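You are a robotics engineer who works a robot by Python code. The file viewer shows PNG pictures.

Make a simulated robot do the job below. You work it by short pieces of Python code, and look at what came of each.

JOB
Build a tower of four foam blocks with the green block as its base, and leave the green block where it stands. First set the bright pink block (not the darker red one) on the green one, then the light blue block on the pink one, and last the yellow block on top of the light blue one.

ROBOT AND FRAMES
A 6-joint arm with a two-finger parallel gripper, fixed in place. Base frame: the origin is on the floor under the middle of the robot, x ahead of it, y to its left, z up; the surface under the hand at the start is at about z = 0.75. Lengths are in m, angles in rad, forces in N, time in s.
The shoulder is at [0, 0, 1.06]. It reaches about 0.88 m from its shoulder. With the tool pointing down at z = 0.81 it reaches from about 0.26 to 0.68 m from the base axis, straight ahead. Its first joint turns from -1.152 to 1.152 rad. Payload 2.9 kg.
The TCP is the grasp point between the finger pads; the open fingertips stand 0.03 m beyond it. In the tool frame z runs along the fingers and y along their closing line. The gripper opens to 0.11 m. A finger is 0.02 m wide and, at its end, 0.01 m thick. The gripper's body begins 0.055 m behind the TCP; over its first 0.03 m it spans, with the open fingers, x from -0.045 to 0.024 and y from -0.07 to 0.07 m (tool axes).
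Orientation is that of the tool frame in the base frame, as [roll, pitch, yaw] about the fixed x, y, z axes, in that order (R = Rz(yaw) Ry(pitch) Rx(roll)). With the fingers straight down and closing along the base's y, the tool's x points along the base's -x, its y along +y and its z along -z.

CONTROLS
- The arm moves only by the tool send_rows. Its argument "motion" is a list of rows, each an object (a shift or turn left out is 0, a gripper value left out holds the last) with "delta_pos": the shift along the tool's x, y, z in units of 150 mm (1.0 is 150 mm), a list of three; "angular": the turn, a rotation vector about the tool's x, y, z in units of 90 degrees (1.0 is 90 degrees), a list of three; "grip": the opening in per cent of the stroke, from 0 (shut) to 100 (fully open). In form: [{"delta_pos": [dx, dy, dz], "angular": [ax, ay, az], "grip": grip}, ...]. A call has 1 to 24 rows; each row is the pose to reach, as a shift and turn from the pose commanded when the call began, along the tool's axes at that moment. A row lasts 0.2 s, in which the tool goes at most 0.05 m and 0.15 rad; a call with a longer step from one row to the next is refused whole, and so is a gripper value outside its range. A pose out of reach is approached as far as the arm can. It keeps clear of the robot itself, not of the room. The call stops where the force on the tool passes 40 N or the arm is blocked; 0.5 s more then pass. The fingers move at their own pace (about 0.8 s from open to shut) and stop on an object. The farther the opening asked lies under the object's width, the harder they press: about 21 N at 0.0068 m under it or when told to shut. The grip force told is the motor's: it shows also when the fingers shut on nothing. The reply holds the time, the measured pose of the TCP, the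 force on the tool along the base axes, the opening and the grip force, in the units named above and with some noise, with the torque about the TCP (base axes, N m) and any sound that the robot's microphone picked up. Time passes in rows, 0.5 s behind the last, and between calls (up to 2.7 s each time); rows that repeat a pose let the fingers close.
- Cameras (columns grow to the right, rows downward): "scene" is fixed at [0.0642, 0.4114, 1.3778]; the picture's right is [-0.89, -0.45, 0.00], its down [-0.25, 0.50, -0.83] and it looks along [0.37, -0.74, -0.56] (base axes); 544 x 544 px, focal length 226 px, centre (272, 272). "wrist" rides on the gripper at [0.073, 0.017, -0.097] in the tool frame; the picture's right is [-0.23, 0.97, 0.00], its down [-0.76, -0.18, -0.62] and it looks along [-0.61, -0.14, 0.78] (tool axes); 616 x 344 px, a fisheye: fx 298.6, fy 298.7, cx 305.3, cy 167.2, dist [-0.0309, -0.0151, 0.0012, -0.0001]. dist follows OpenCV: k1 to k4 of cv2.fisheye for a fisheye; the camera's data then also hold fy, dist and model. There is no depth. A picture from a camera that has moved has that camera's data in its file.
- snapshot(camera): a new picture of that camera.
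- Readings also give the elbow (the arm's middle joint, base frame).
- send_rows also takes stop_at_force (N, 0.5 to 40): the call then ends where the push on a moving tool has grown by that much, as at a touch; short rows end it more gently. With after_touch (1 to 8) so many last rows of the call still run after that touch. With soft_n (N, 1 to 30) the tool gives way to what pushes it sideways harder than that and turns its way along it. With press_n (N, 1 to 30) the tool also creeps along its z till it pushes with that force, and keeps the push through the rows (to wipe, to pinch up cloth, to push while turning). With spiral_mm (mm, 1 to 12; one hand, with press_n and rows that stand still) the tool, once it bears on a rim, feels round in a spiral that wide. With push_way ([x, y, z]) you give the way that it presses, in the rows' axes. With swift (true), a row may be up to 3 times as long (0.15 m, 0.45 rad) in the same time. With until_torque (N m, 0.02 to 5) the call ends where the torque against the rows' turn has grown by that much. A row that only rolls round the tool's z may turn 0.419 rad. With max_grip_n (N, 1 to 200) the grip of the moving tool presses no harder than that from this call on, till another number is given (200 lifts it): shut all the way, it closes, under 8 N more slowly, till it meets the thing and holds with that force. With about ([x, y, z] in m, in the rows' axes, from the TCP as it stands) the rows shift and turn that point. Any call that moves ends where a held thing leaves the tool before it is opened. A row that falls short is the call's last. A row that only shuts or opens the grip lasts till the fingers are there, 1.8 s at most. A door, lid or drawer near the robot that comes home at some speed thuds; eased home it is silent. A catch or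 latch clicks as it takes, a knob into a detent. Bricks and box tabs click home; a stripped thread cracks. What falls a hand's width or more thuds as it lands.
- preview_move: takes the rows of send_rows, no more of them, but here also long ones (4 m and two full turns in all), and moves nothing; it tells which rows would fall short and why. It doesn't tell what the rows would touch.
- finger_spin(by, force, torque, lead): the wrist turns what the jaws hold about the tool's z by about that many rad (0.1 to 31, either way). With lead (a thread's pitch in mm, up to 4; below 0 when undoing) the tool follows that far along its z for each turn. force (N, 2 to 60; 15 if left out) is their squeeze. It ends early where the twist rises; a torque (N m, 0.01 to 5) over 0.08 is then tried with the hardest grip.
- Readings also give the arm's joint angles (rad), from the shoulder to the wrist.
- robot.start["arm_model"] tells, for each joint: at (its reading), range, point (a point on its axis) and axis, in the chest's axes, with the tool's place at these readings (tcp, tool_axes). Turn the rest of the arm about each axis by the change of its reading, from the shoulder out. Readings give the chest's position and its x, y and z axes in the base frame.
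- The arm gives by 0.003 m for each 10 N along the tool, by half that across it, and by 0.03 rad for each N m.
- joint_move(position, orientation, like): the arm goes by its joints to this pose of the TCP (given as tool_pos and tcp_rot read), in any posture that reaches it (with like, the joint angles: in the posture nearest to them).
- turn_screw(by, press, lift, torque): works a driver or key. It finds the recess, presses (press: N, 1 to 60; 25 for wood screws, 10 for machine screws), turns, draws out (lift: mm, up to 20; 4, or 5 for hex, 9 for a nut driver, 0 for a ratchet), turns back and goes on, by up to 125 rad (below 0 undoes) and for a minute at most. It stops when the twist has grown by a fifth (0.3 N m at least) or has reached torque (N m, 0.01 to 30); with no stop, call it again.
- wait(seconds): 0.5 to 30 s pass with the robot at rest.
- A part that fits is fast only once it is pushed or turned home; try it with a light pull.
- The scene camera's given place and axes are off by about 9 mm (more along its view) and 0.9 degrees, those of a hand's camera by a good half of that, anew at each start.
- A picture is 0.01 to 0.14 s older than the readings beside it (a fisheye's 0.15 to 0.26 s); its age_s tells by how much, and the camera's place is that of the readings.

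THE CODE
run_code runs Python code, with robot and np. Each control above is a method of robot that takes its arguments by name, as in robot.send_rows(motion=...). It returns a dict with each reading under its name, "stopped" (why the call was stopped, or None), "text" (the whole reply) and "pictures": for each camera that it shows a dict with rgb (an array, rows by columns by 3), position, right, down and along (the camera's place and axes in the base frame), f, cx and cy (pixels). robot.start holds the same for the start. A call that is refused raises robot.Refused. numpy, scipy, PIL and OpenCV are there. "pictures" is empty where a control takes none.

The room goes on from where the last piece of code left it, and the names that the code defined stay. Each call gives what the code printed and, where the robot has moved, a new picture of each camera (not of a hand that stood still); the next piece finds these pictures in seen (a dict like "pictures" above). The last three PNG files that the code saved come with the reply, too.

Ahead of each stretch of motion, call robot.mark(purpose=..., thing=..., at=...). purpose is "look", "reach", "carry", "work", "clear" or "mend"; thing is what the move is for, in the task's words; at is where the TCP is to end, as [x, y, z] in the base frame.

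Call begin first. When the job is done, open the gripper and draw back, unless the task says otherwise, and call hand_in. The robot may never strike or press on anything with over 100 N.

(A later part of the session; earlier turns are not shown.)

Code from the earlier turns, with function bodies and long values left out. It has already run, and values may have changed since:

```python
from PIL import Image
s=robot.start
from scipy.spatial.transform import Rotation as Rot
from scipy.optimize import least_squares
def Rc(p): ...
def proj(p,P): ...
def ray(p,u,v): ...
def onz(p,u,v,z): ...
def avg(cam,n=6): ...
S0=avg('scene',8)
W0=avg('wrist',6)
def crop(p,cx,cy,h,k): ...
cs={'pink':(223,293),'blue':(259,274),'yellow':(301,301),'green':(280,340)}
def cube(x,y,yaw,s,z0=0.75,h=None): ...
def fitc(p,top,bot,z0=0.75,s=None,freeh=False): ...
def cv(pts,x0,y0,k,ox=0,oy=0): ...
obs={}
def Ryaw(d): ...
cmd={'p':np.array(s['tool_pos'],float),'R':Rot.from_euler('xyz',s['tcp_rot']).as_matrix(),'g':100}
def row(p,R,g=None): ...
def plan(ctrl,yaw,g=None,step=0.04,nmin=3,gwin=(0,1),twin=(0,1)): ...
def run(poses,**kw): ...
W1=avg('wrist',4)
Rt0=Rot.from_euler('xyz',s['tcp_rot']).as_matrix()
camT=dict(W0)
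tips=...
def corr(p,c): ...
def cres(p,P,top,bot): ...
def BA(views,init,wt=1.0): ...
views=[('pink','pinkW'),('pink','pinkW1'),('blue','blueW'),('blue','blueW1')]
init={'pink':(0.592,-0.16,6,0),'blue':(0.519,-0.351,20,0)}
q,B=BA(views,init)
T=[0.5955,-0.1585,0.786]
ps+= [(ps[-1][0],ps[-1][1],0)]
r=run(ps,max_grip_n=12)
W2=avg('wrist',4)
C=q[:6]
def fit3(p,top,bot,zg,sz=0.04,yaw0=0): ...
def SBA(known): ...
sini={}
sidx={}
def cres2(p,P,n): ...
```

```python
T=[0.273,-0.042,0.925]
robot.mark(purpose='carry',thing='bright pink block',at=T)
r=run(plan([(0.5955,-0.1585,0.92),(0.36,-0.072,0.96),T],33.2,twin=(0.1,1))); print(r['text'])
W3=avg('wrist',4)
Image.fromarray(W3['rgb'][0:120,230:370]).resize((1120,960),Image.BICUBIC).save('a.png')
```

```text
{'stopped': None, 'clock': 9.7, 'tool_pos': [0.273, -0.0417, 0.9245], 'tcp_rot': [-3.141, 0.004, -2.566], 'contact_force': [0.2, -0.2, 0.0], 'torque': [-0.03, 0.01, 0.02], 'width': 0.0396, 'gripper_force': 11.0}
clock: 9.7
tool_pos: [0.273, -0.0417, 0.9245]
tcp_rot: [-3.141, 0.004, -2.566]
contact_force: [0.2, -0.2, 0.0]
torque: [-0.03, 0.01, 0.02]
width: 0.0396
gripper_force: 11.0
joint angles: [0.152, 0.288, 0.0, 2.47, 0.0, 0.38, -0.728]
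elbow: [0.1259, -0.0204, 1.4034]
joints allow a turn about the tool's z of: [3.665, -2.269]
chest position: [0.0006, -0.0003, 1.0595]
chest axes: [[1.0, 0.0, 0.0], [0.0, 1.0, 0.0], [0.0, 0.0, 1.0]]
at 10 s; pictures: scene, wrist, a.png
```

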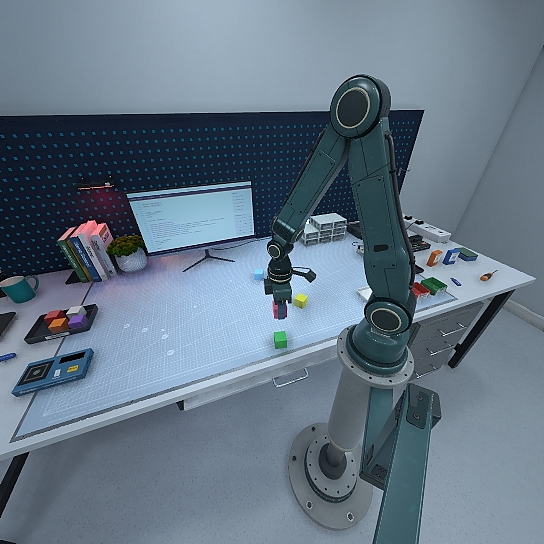

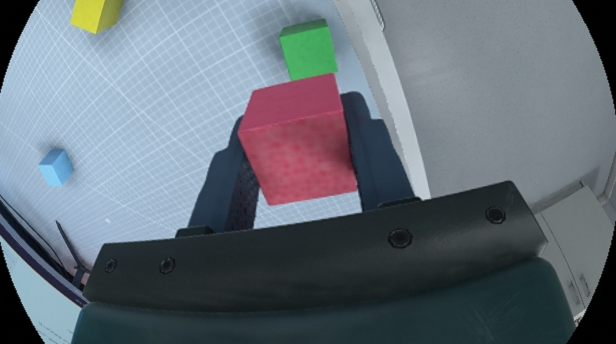

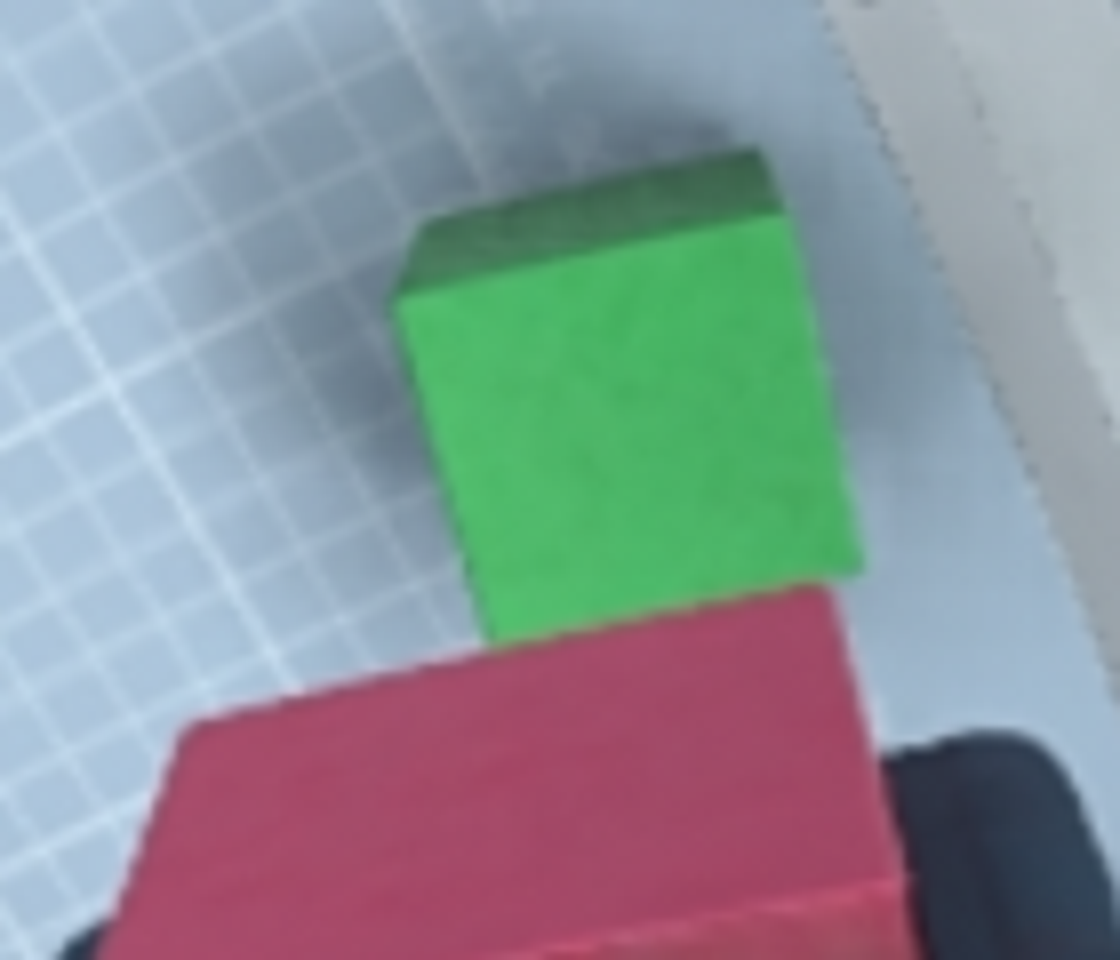

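```python
obs['greenW3']=(W3,cv([(392,300),(790,212),(868,573)],230,0,8),cv([(425,220),(761,145)],230,0,8))
p,t,b=obs['greenW3']; print(fit3(corr(p,C),t,b,0.746,yaw0=33), fitc(corr(p,C),t,b,0.747,s=0.04))
_,t,b=obs['pinkW2']; print('held',fit3(corr(W3,C),t,b,0.886,yaw0=33))
M=Image.new('RGB',(1440,720))
for i,c in enumerate([(56,167),(96,20)]):
    im,x0,y0=crop(W3,*c,30,12); M.paste(im,(720*i,0)); print(x0,y0)
M.save('b.png')
```

```text
(array([ 0.2695, -0.0369, 33.2666,  0.7454]), np.float64(0.25)) (array([ 0.2692, -0.0371, 33.2678,  0.04  ,  0.04  ]), np.float64(0.29))
held (array([ 0.2742, -0.04  , 33.3772,  0.8864]), np.float64(0.19))
26 137
66 -10
at 10 s; pictures: b.png
```

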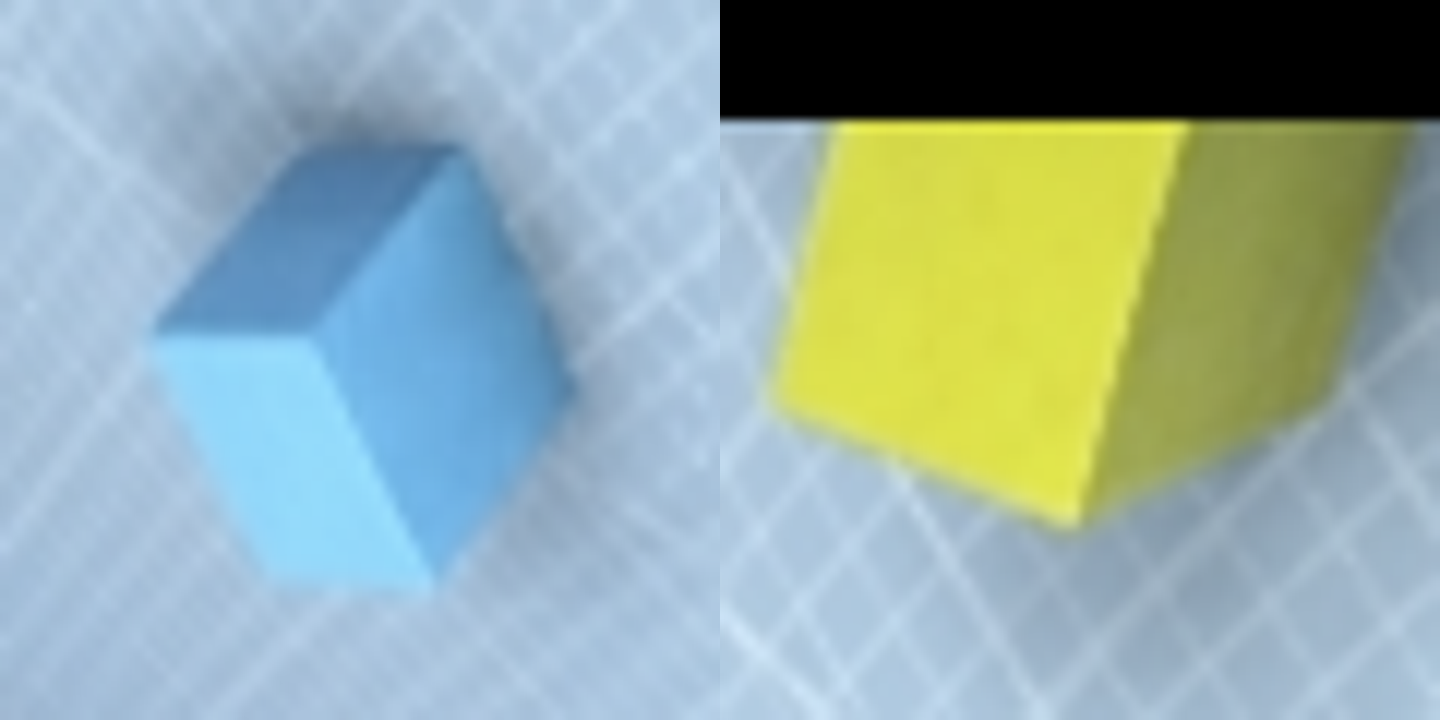

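```python
obs['blueW3']=(W3,cv([(148,335),(312,335),(435,597),(275,585)],26,137,12),cv([(310,145),(465,143),(578,392)],26,137,12))
obs['yellowW3']=(W3,cv([(768,408),(1078,535)],66,-10,12,720),cv([(1335,402)],66,-10,12,720))
robot.mark(purpose='carry',thing='bright pink block',at=[0.2681,-0.039,0.826])
r=run(plan([(0.2681,-0.039,0.88),(0.2681,-0.039,0.834)],33.1,nmin=5))
W4=avg('wrist',4)
Image.fromarray(W4['rgb'][20:140,230:370]).resize((1120,960),Image.BICUBIC).save('a.png')
```

```text
{'stopped': None, 'clock': 11.2, 'tool_pos': [0.2678, -0.0404, 0.835], 'tcp_rot': [-3.141, 0.004, -2.566], 'contact_force': [-0.4, 0.5, -0.5], 'torque': [0.02, -0.01, 0.0], 'width': 0.0396, 'gripper_force': 10.7}
at 11 s; pictures: scene, wrist, a.png
```

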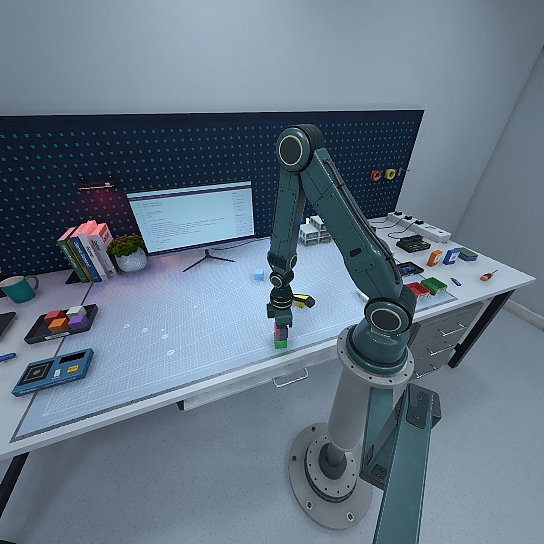

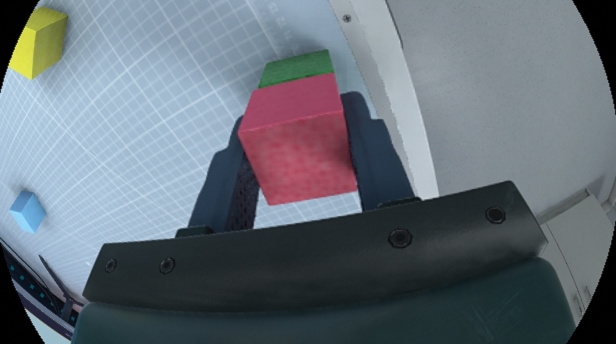

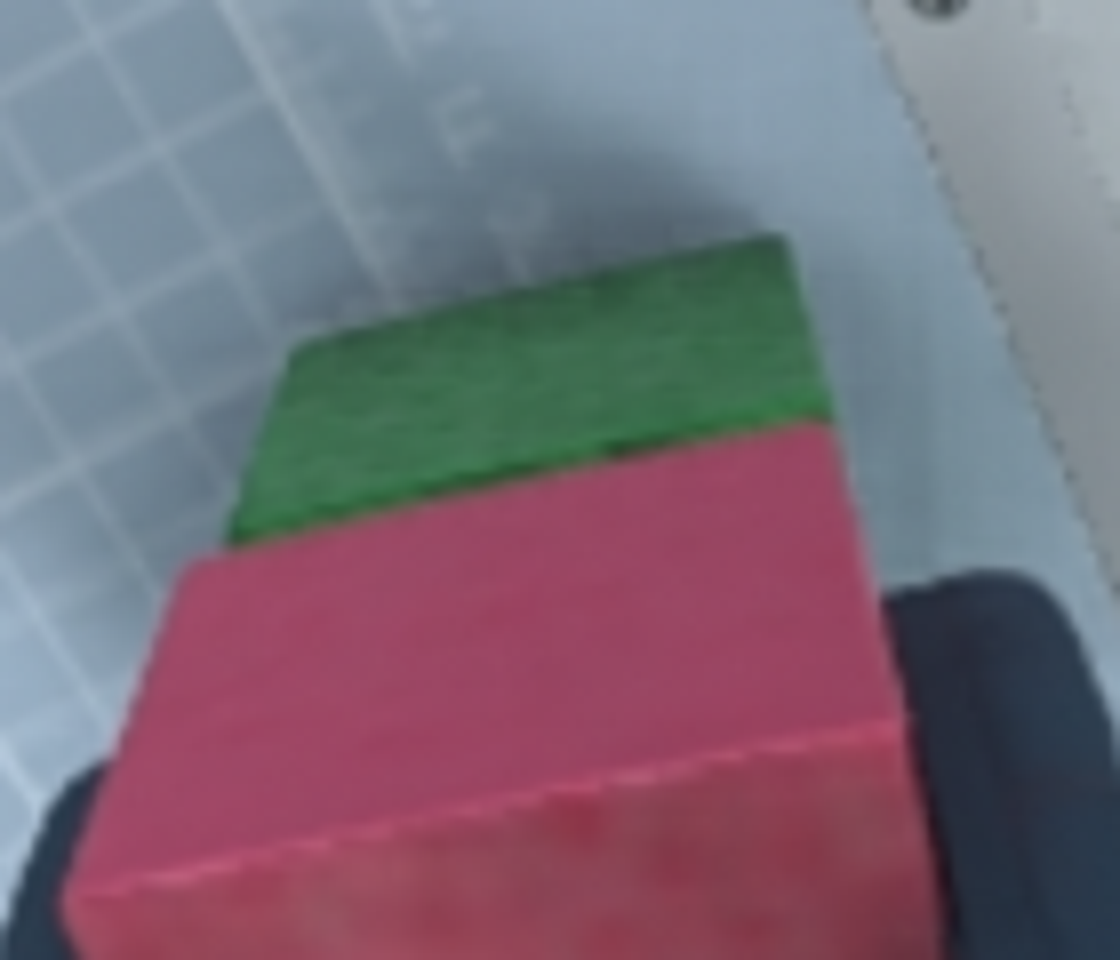

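```python
def fit2(p,top,bot,z0,g,sz=0.04):
    o=least_squares(lambda v:cres(p,cube(v[0],v[1],v[2],sz,z0),top,bot),[g[0],g[1],np.radians(g[2])],x_scale=0.01)
    v=o.x.copy(); v[2]=np.degrees(v[2]); return v.round(4),np.sqrt(np.mean(o.fun**2)).round(2)
obs['greenW4']=(W4,cv([(228,530),(828,402)],230,20,8),cv([(293,345),(787,230)],230,20,8))
p,t,b=obs['greenW4']; print(fit2(corr(p,C),t,b,0.7478,(0.269,-0.037,33)),fit2(corr(p,C),[],b,0.7478,(0.269,-0.037,33)))
_,t,b=obs['pinkW2']; print('held',fit3(corr(W4,C),t,b,0.796,yaw0=33))
```

```text
(array([ 0.2698, -0.0387, 33.0028]), np.float64(0.45)) (array([ 0.2697, -0.0387, 33.5316]), np.float64(0.04))
held (array([ 0.2685, -0.04  , 33.3328,  0.796 ]), np.float64(0.22))
at 11 s; pictures: none, as the robot has not moved
```

```python
Rr=Ryaw(33.1)
ps=[(np.array([0.2690,-0.0381,z]),Rr,None) for z in(0.831,0.8285,0.8265,0.825,0.824)]
r=run(ps,stop_at_force=3); print(r['text'])
W5=avg('wrist',3)
Image.fromarray(W5['rgb'][20:140,230:370]).resize((1120,960),Image.BICUBIC).save('a.png')
```

```text
{'stopped': "stopped in row 5: the force on the tool changed by as much as was asked; the commanded pose now lies on the row's line, as far along as the tool got", 'clock': 12.8, 'tool_pos': [0.2692, -0.0399, 0.8236], 'tcp_rot': [-3.141, 0.004, -2.566], 'contact_force': [1.0, 0.0, 0.7], 'torque': [-0.01, -0.02, -0.03], 'width': 0.0396, 'gripper_force': 11.5}
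clock: 12.8
tool_pos: [0.2692, -0.0399, 0.8236]
tcp_rot: [-3.141, 0.004, -2.566]
contact_force: [1.0, 0.0, 0.7]
torque: [-0.01, -0.02, -0.03]
width: 0.0396
gripper_force: 11.5
joint angles: [0.145, 0.634, 0.0, 2.505, 0.0, 0.0, -0.721]
elbow: [0.2361, -0.0349, 1.338]
joints allow a turn about the tool's z of: [3.665, -2.269]
chest position: [0.0006, -0.0003, 1.0595]
chest axes: [[1.0, 0.0, 0.0], [0.0, 1.0, 0.0], [0.0, 0.0, 1.0]]
stopped in row 5: the force on the tool changed by as much as was asked; the commanded pose now lies on the row's line, as far along as the tool got
at 13 s; pictures: scene, wrist, a.png
```

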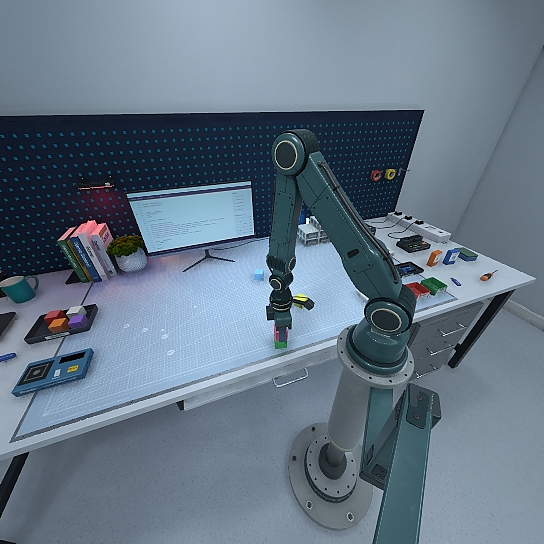

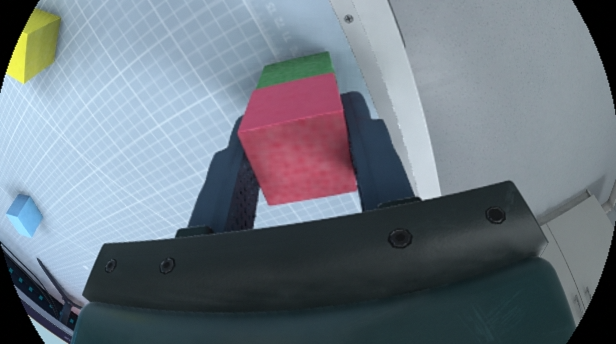

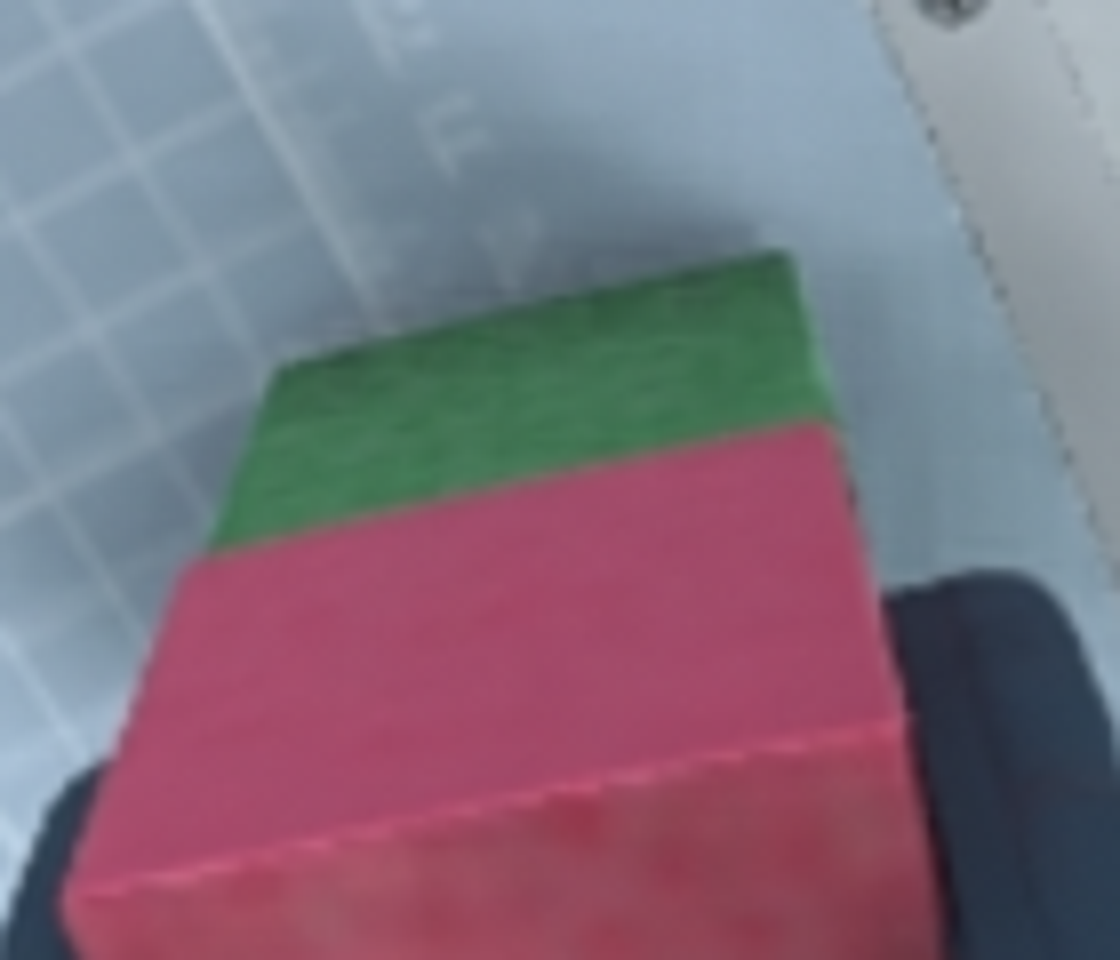

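```python
TW=cmd['p'].copy()
up=[TW[0],TW[1],0.885]
robot.mark(purpose='clear',thing='bright pink block',at=up)
ps=[(cmd['p'].copy(),cmd['R'],75)]+plan([up],33.1,nmin=4)
r=run(ps)
T=[0.5215,-0.3515,0.85]
robot.mark(purpose='reach',thing='light blue block',at=T)
r=run(plan([(0.285,-0.06,0.93),(0.51,-0.337,0.95),T],19.5))
W6=avg('wrist',4)
u=proj(W6,[0.52,-0.352,0.77])[0]; im,x0,y0=crop(W6,*u,60,8); im.save('a.png'); print(x0,y0)
```

```text
{'stopped': None, 'clock': 15.0, 'tool_pos': [0.2676, -0.0394, 0.8866], 'tcp_rot': [-3.141, 0.004, -2.566], 'contact_force': [-0.8, 0.9, 0.7], 'torque': [-0.03, 0.03, -0.01], 'width': 0.0827, 'gripper_force': 0.1}
{'stopped': None, 'clock': 18.8, 'tool_pos': [0.5204, -0.3496, 0.8515], 'tcp_rot': [-3.141, -0.003, -2.802], 'contact_force': [-0.3, -0.2, -0.6], 'torque': [-0.01, -0.02, -0.02], 'width': 0.0827, 'gripper_force': 0.0}
240 25
at 19 s; pictures: scene, wrist, a.png
```

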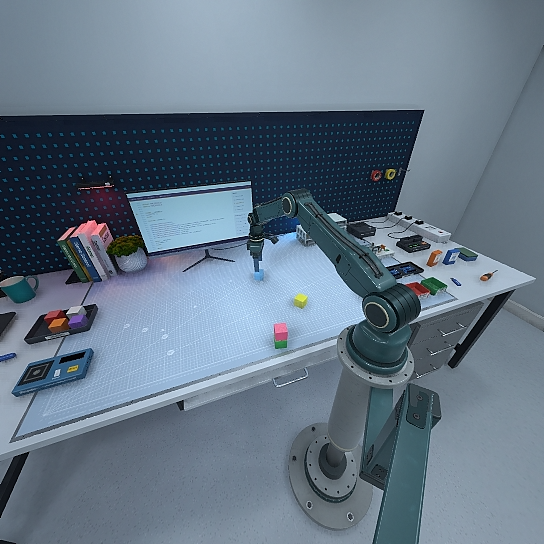

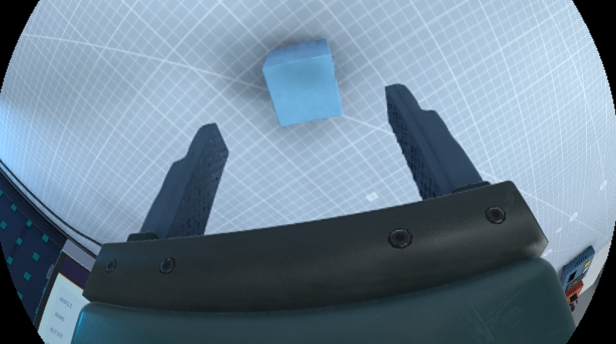

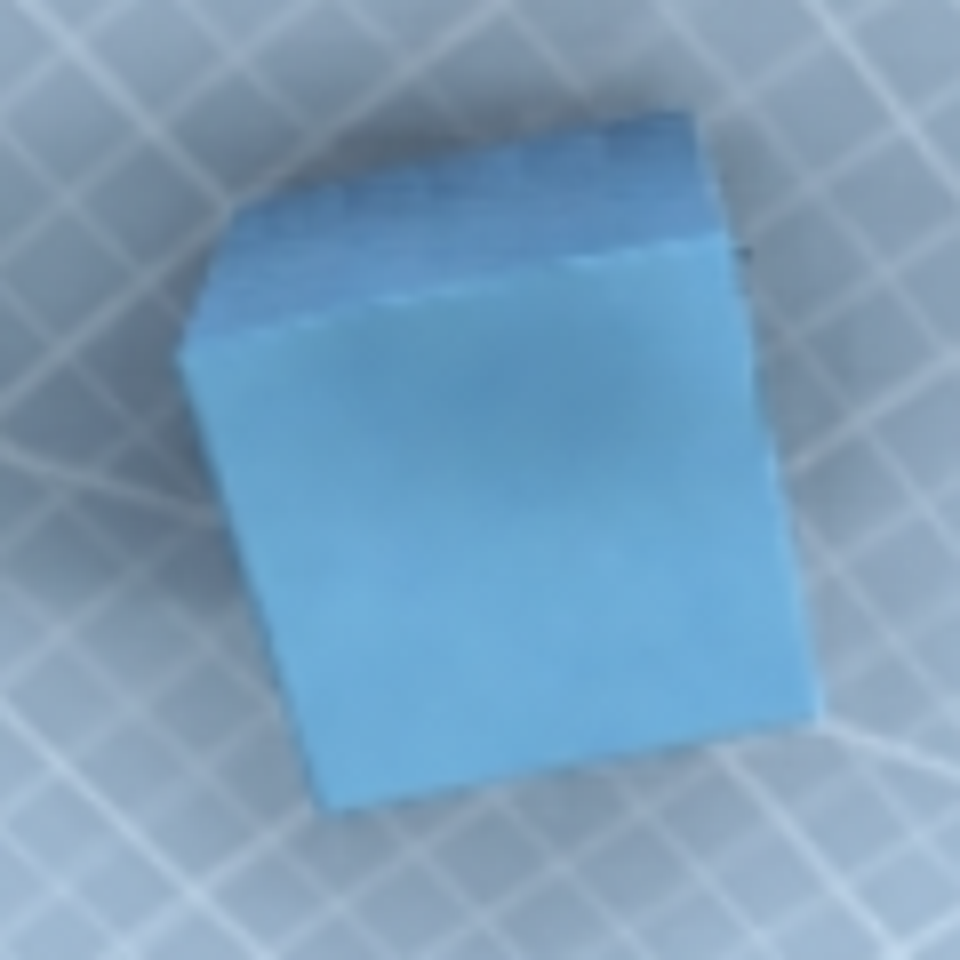

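```python
obs['blueW6']=(W6,cv([(178,352),(730,232),(826,720),(324,818)],240,25,8),cv([(234,210),(692,108)],240,25,8))
p,t,b=obs['blueW6']; f,e=fit2(corr(p,C),t,b,0.7465,(0.52,-0.351,19.5)); print(f,e,fit3(corr(p,C),t,b,0.746,yaw0=19))
assert np.hypot(f[0]-0.5215,f[1]+0.3515)<0.008 and abs(f[2]-19.5)<4
T=[float(f[0]),float(f[1]-0.001),0.786]
robot.mark(purpose='reach',thing='light blue block',at=T)
ps=plan([T],float(f[2]),nmin=5); ps+=[(ps[-1][0],ps[-1][1],0)]
r=run(ps,max_grip_n=12)
W7=avg('wrist',4)
Image.fromarray(W7['rgb'][60:260,200:420]).resize((1100,1000),Image.BICUBIC).save('a.png')
```

```text
[ 0.5196 -0.3476 19.479 ] 0.26 (array([ 0.52  , -0.3476, 19.4745,  0.7456]), np.float64(0.2))
{'stopped': None, 'clock': 22.5, 'tool_pos': [0.5201, -0.3467, 0.7872], 'tcp_rot': [-3.141, -0.002, -2.802], 'contact_force': [0.1, 0.2, -0.3], 'torque': [0.01, -0.01, 0.01], 'width': 0.0396, 'gripper_force': 10.4}
at 23 s; pictures: scene, wrist, a.png
```

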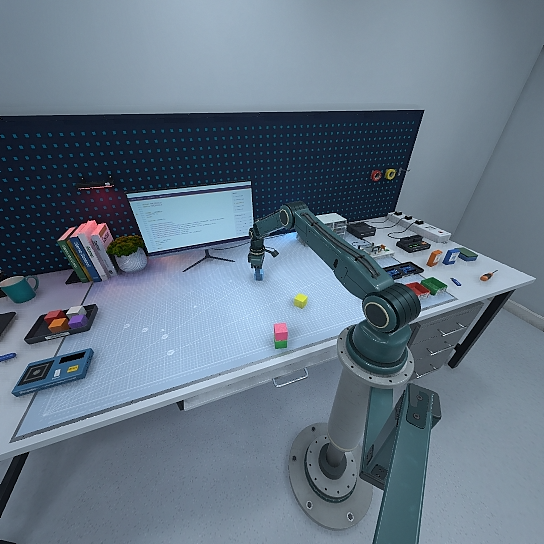

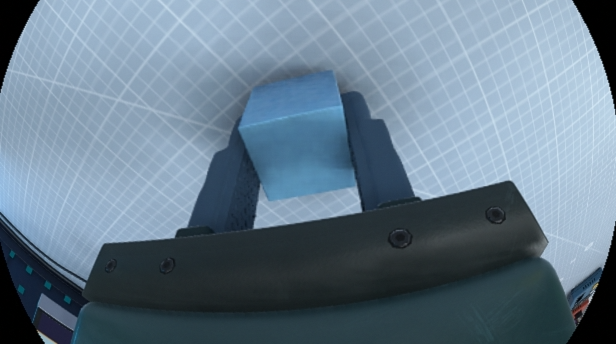

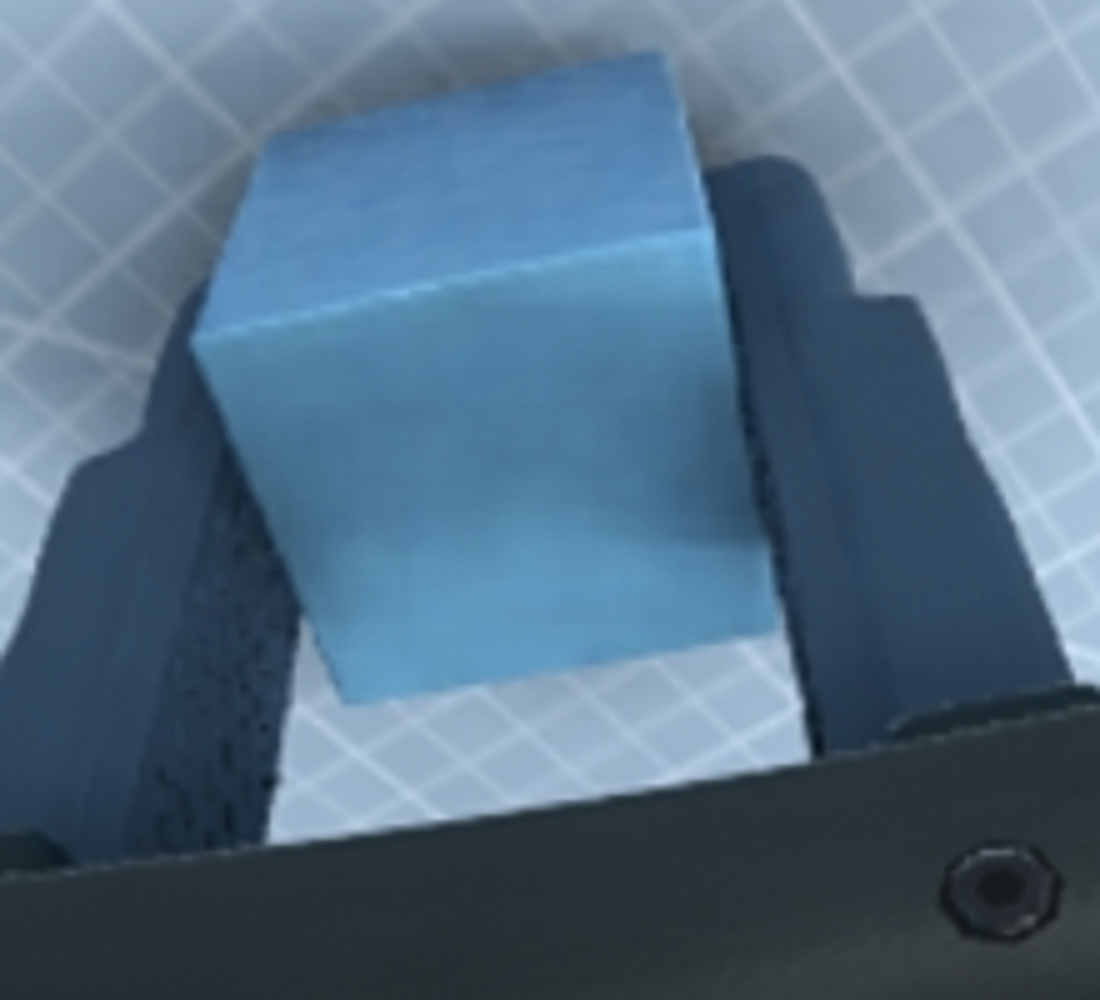

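```python
obs['blueW7']=(W7,cv([(190,342),(712,228),(781,630),(346,708)],200,60,5),cv([(268,137),(664,48)],200,60,5))
hp,_=fit3(corr(W5,C),*obs['pinkW2'][1:],0.786,yaw0=33); hb,e=fit3(corr(W5,C),*obs['blueW7'][1:],0.786,yaw0=33)
print(hp,hb,e)
d=hb-hp
T=[float(TW[0]-d[0]-0.0003),float(TW[1]-d[1]+0.0005),0.878]
print(T); assert np.abs(d[:2]).max()<0.005
robot.mark(purpose='carry',thing='light blue block',at=[T[0],T[1],0.866])
r=run(plan([(cmd['p'][0],cmd['p'][1],0.93),(T[0]+0.01,T[1]-0.012,0.99),T],33.1,twin=(0.1,0.95)))
W8=avg('wrist',4)
Image.fromarray(W8['rgb'][20:140,230:370]).resize((1120,960),Image.BICUBIC).save('a.png')
```

```text
[ 0.2698 -0.038  33.3791  0.7878] [ 0.2694 -0.0384 33.2972  0.7853] 0.26
[0.2693, -0.039, 0.878]
{'stopped': None, 'clock': 26.8, 'tool_pos': [0.2677, -0.037, 0.8807], 'tcp_rot': [-3.141, 0.001, -2.569], 'contact_force': [0.2, -0.4, 0.5], 'torque': [0.01, -0.02, -0.01], 'width': 0.0396, 'gripper_force': 12.2}
at 27 s; pictures: scene, wrist, a.png
```

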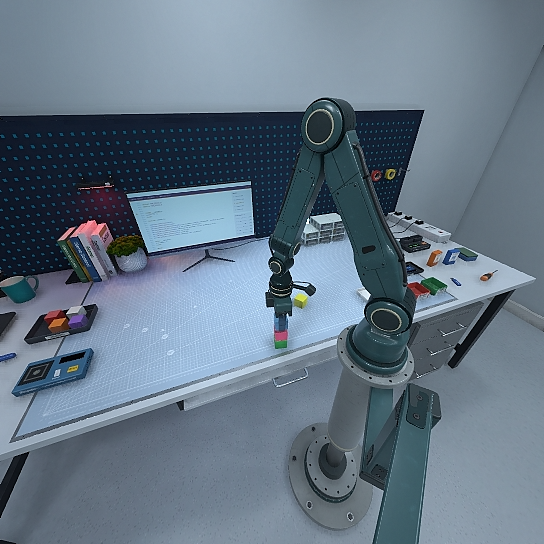

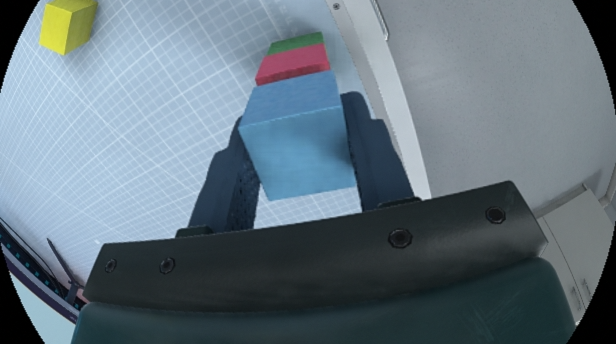

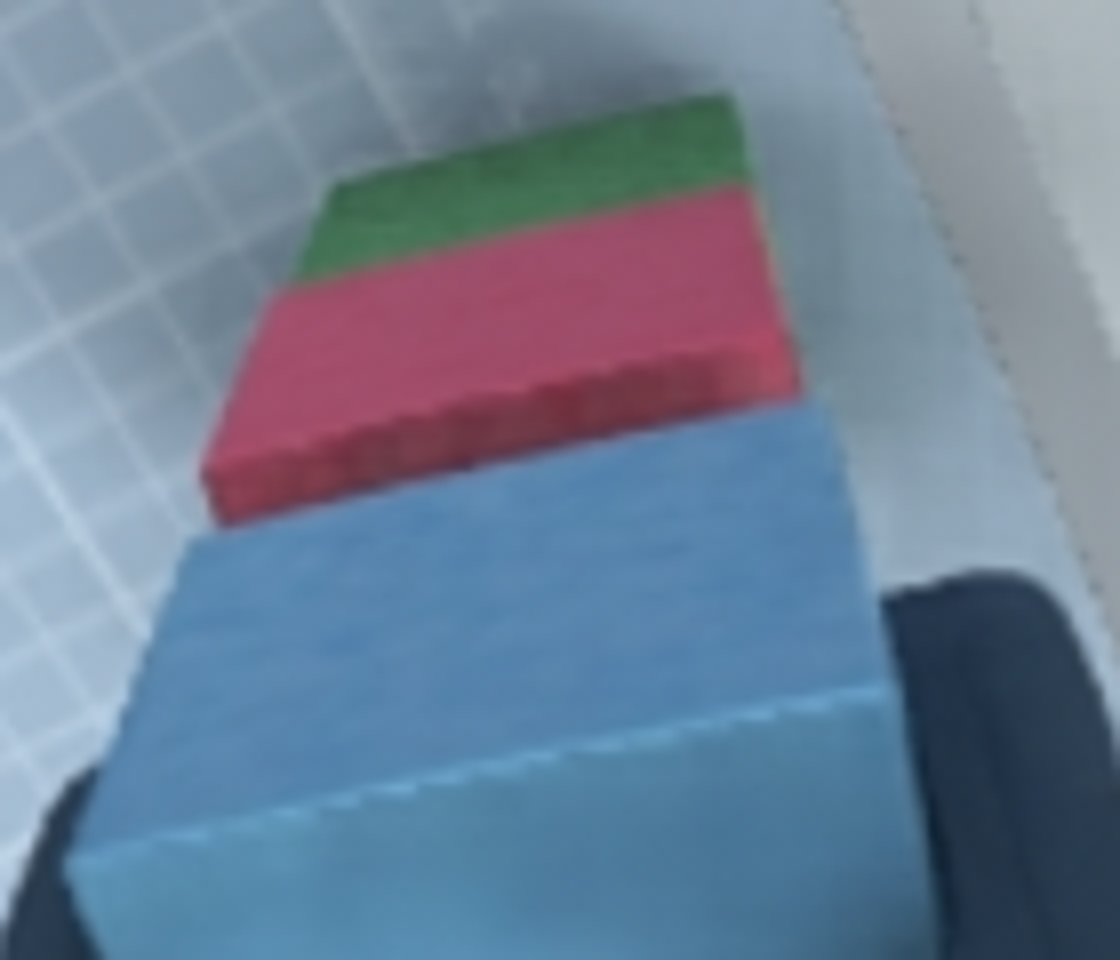

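```python
p=corr(W8,C)
fp=fit2(p,cv([(200,470),(785,322)],230,20,8),cv([(274,293),(750,181)],230,20,8),0.7865,(0.269,-0.038,33))
fg=fit2(p,[],cv([(331,185),(733,90)],230,20,8),0.7465,(0.269,-0.038,33))
fh=fit3(p,*obs['blueW7'][1:],0.84,yaw0=33)
print(fp,fg,fh,sep='\n')
im,x0,y0=crop(W8,69,30,35,12); im.save('a.png'); print(x0,y0)
```

```text
(array([ 0.269 , -0.0382, 33.9964]), np.float64(0.28))
(array([ 0.2693, -0.0374, 33.498 ]), np.float64(0.08))
(array([ 0.2688, -0.0372, 33.1179,  0.8403]), np.float64(0.21))
34 -5
at 27 s; pictures: a.png
```

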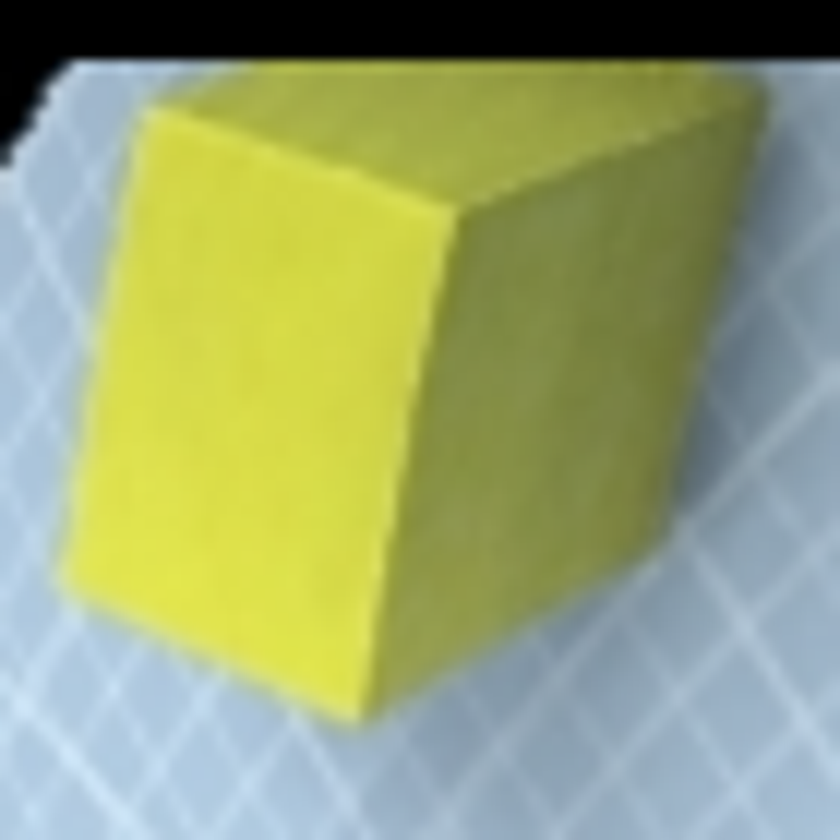

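```python
obs['yellowW8']=(W8,cv([(143,103),(460,210),(358,733),(55,585)],34,-5,12),cv([(775,85),(665,548)],34,-5,12))
fy=fit2(corr(W8,C),*obs['yellowW8'][1:],0.7465,(0.275,-0.257,-10)); print('yellow',fy)
x,y=cmd['p'][0]+0.0003,cmd['p'][1]-0.0007
Rr=Ryaw(33.5)
ps=[(np.array([x,y,z]),Rr,None) for z in(0.874,0.870,0.8675,0.866,0.8648,0.8636,0.8624,0.861)]
r=run(ps,stop_at_force=3)
W9=avg('wrist',3)
Image.fromarray(W9['rgb'][20:140,230:370]).resize((1120,960),Image.BICUBIC).save('a.png')
```

```text
yellow (array([  0.2743,  -0.2562, -10.5615]), np.float64(0.29))
{'stopped': "stopped in row 7: the force on the tool changed by as much as was asked; the commanded pose now lies on the row's line, as far along as the tool got", 'clock': 28.7, 'tool_pos': [0.2705, -0.0378, 0.8664], 'tcp_rot': [-3.141, 0.002, -2.559], 'contact_force': [-0.4, -0.3, 2.1], 'torque': [0.02, 0.02, -0.02], 'width': 0.0396, 'gripper_force': 12.1}
at 29 s; pictures: scene, wrist, a.png
```

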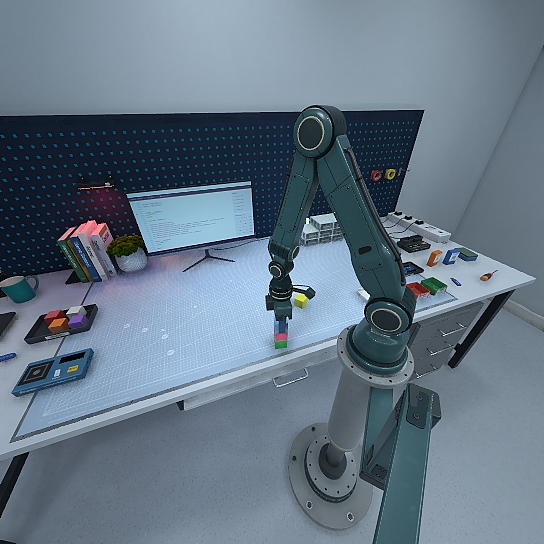

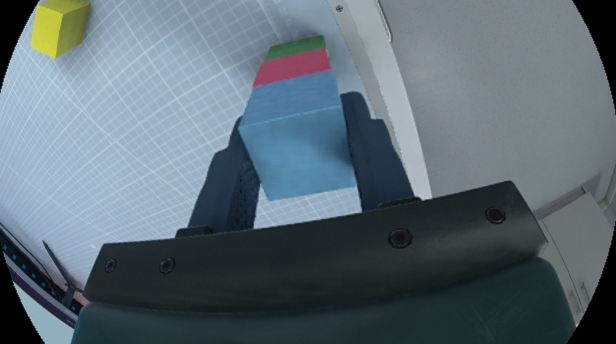

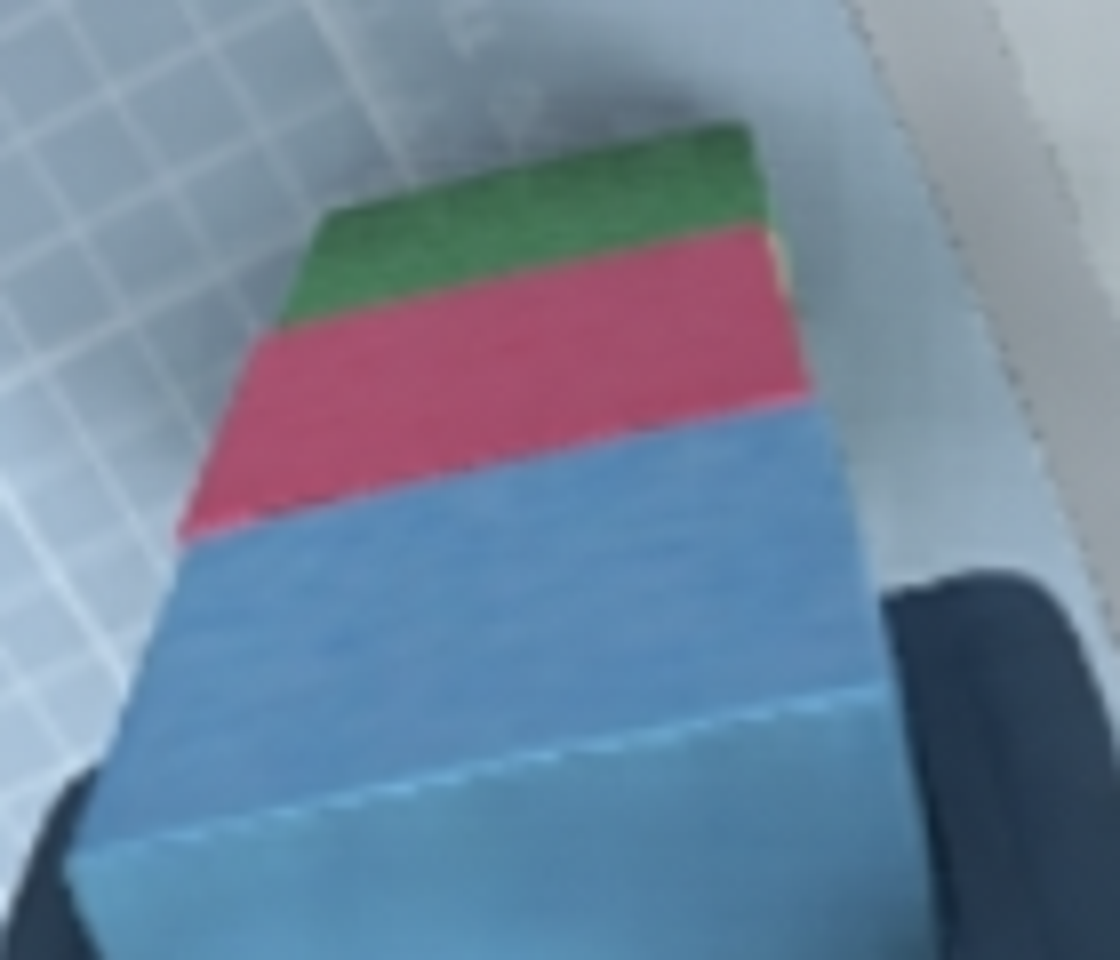

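```python
est=W9['position']-cmd['R']@camT['position']; print(est)
cmd['p']=(cmd['p']+3*est)/4
TW2=cmd['p'].copy()
up=[float(TW2[0]),float(TW2[1]),0.927]
robot.mark(purpose='clear',thing='light blue block',at=up)
r=run([(cmd['p'].copy(),cmd['R'],75)]+plan([up],33.5,nmin=4))
T=[0.2743,-0.2567,0.85]
robot.mark(purpose='reach',thing='yellow block',at=T)
ps=plan([(0.27,-0.07,0.965),(0.2743,-0.2567,0.975),T],-10.5)
print([tuple(q[0][1:].round(3)) for q in ps])
r=run(ps)
W10=avg('wrist',4)
u=proj(W10,[0.273,-0.258,0.77])[0]; im,x0,y0=crop(W10,*u,60,8); im.save('a.png'); print(x0,y0)
```

```text
[ 0.26848982 -0.03849505  0.8674    ]
{'stopped': None, 'clock': 30.8, 'tool_pos': [0.2685, -0.0386, 0.926], 'tcp_rot': [-3.141, 0.004, -2.559], 'contact_force': [0.1, 0.8, 0.1], 'torque': [0.03, 0.03, -0.01], 'width': 0.0831, 'gripper_force': 0.0}
[(np.float64(-0.043), np.float64(0.932)), (np.float64(-0.058), np.float64(0.94)), (np.float64(-0.084), np.float64(0.948)), (np.float64(-0.117), np.float64(0.952)), (np.float64(-0.154), np.float64(0.95)), (np.float64(-0.191), np.float64(0.941)), (np.float64(-0.223), np.float64(0.924)), (np.float64(-0.244), np.float64(0.899)), (np.float64(-0.254), np.float64(0.874)), (np.float64(-0.257), np.float64(0.857)), (np.float64(-0.257), np.float64(0.85))]
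{'stopped': None, 'clock': 33.4, 'tool_pos': [0.2733, -0.2579, 0.8505], 'tcp_rot': [-3.141, 0.002, 2.957], 'contact_force': [-0.1, 0.4, -0.9], 'torque': [-0.01, 0.03, -0.01], 'width': 0.0831, 'gripper_force': 0.0}
243 25
at 33 s; pictures: scene, wrist, a.png
```

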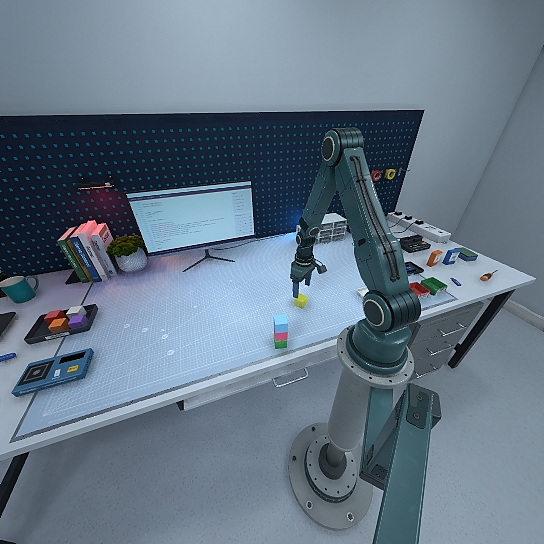

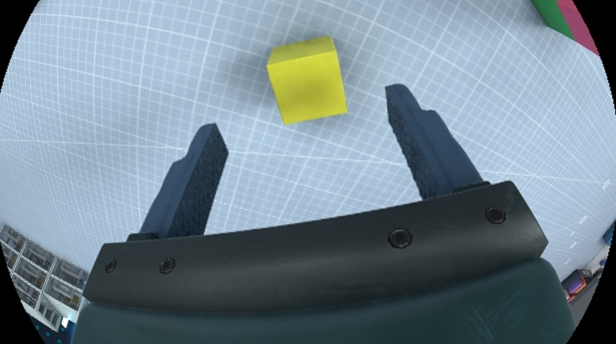

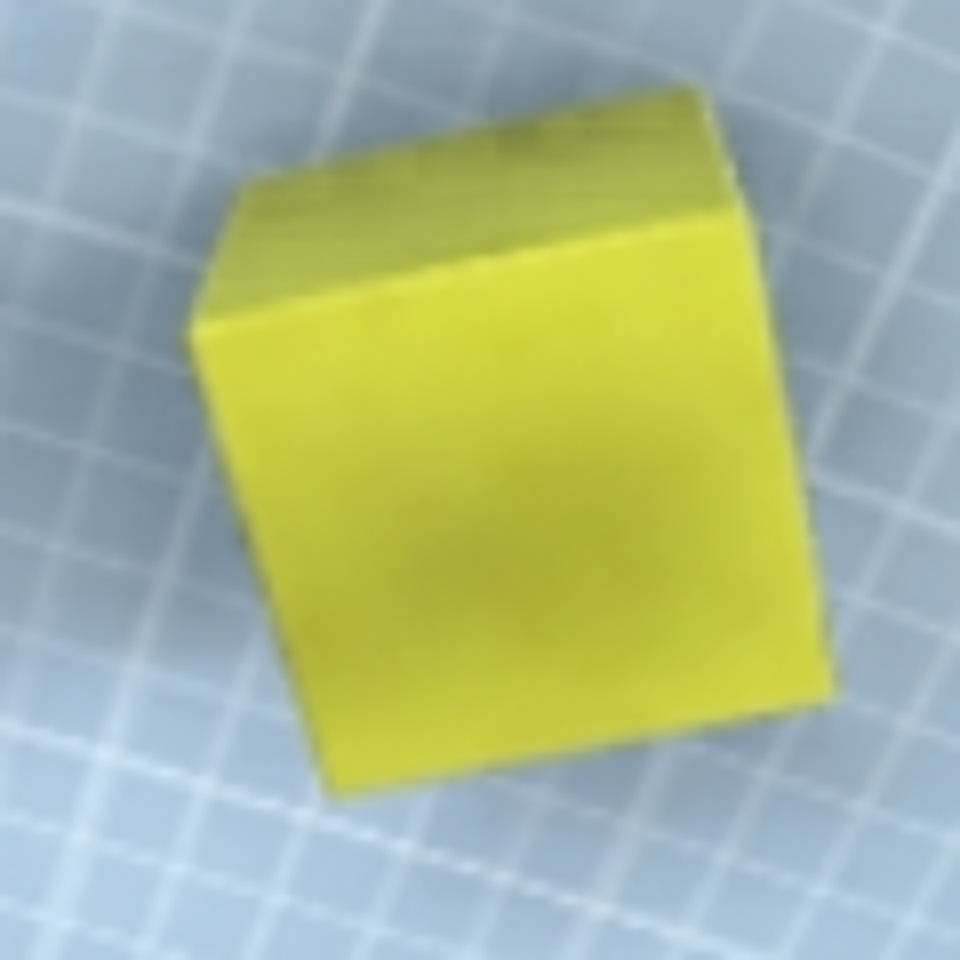

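```python
obs['yellowW10']=(W10,cv([(187,327),(745,205),(838,700),(332,802)],243,25,8),cv([(243,186),(700,82)],243,25,8))
p,t,b=obs['yellowW10']; f,e=fit2(corr(p,C),t,b,0.7465,(0.274,-0.256,-10.5)); print(f,e)
est=W10['position']-cmd['R']@camT['position']; off=cmd['p']-est; print(off)
assert np.hypot(f[0]-0.2743,f[1]+0.2562)<0.008 and abs(f[2]+10.5)<4
T=[float(f[0]+off[0]),float(f[1]+off[1]-0.0005),0.786]
robot.mark(purpose='reach',thing='yellow block',at=T)
ps=plan([T],float(f[2]),nmin=5); ps+=[(ps[-1][0],ps[-1][1],0)]
r=run(ps,max_grip_n=12)
W11=avg('wrist',4)
Image.fromarray(W11['rgb'][60:260,200:420]).resize((1100,1000),Image.BICUBIC).save('a.png')
```

```text
[  0.2735  -0.2524 -10.6759] 0.22
[ 6.17046663e-04 -1.79203156e-05  2.00000000e-04]
{'stopped': None, 'clock': 37.3, 'tool_pos': [0.2745, -0.254, 0.7855], 'tcp_rot': [-3.141, 0.002, 2.957], 'contact_force': [-0.5, 0.1, -0.4], 'torque': [0.01, 0.0, 0.01], 'width': 0.0398, 'gripper_force': 10.4}
at 37 s; pictures: scene, wrist, a.png
```

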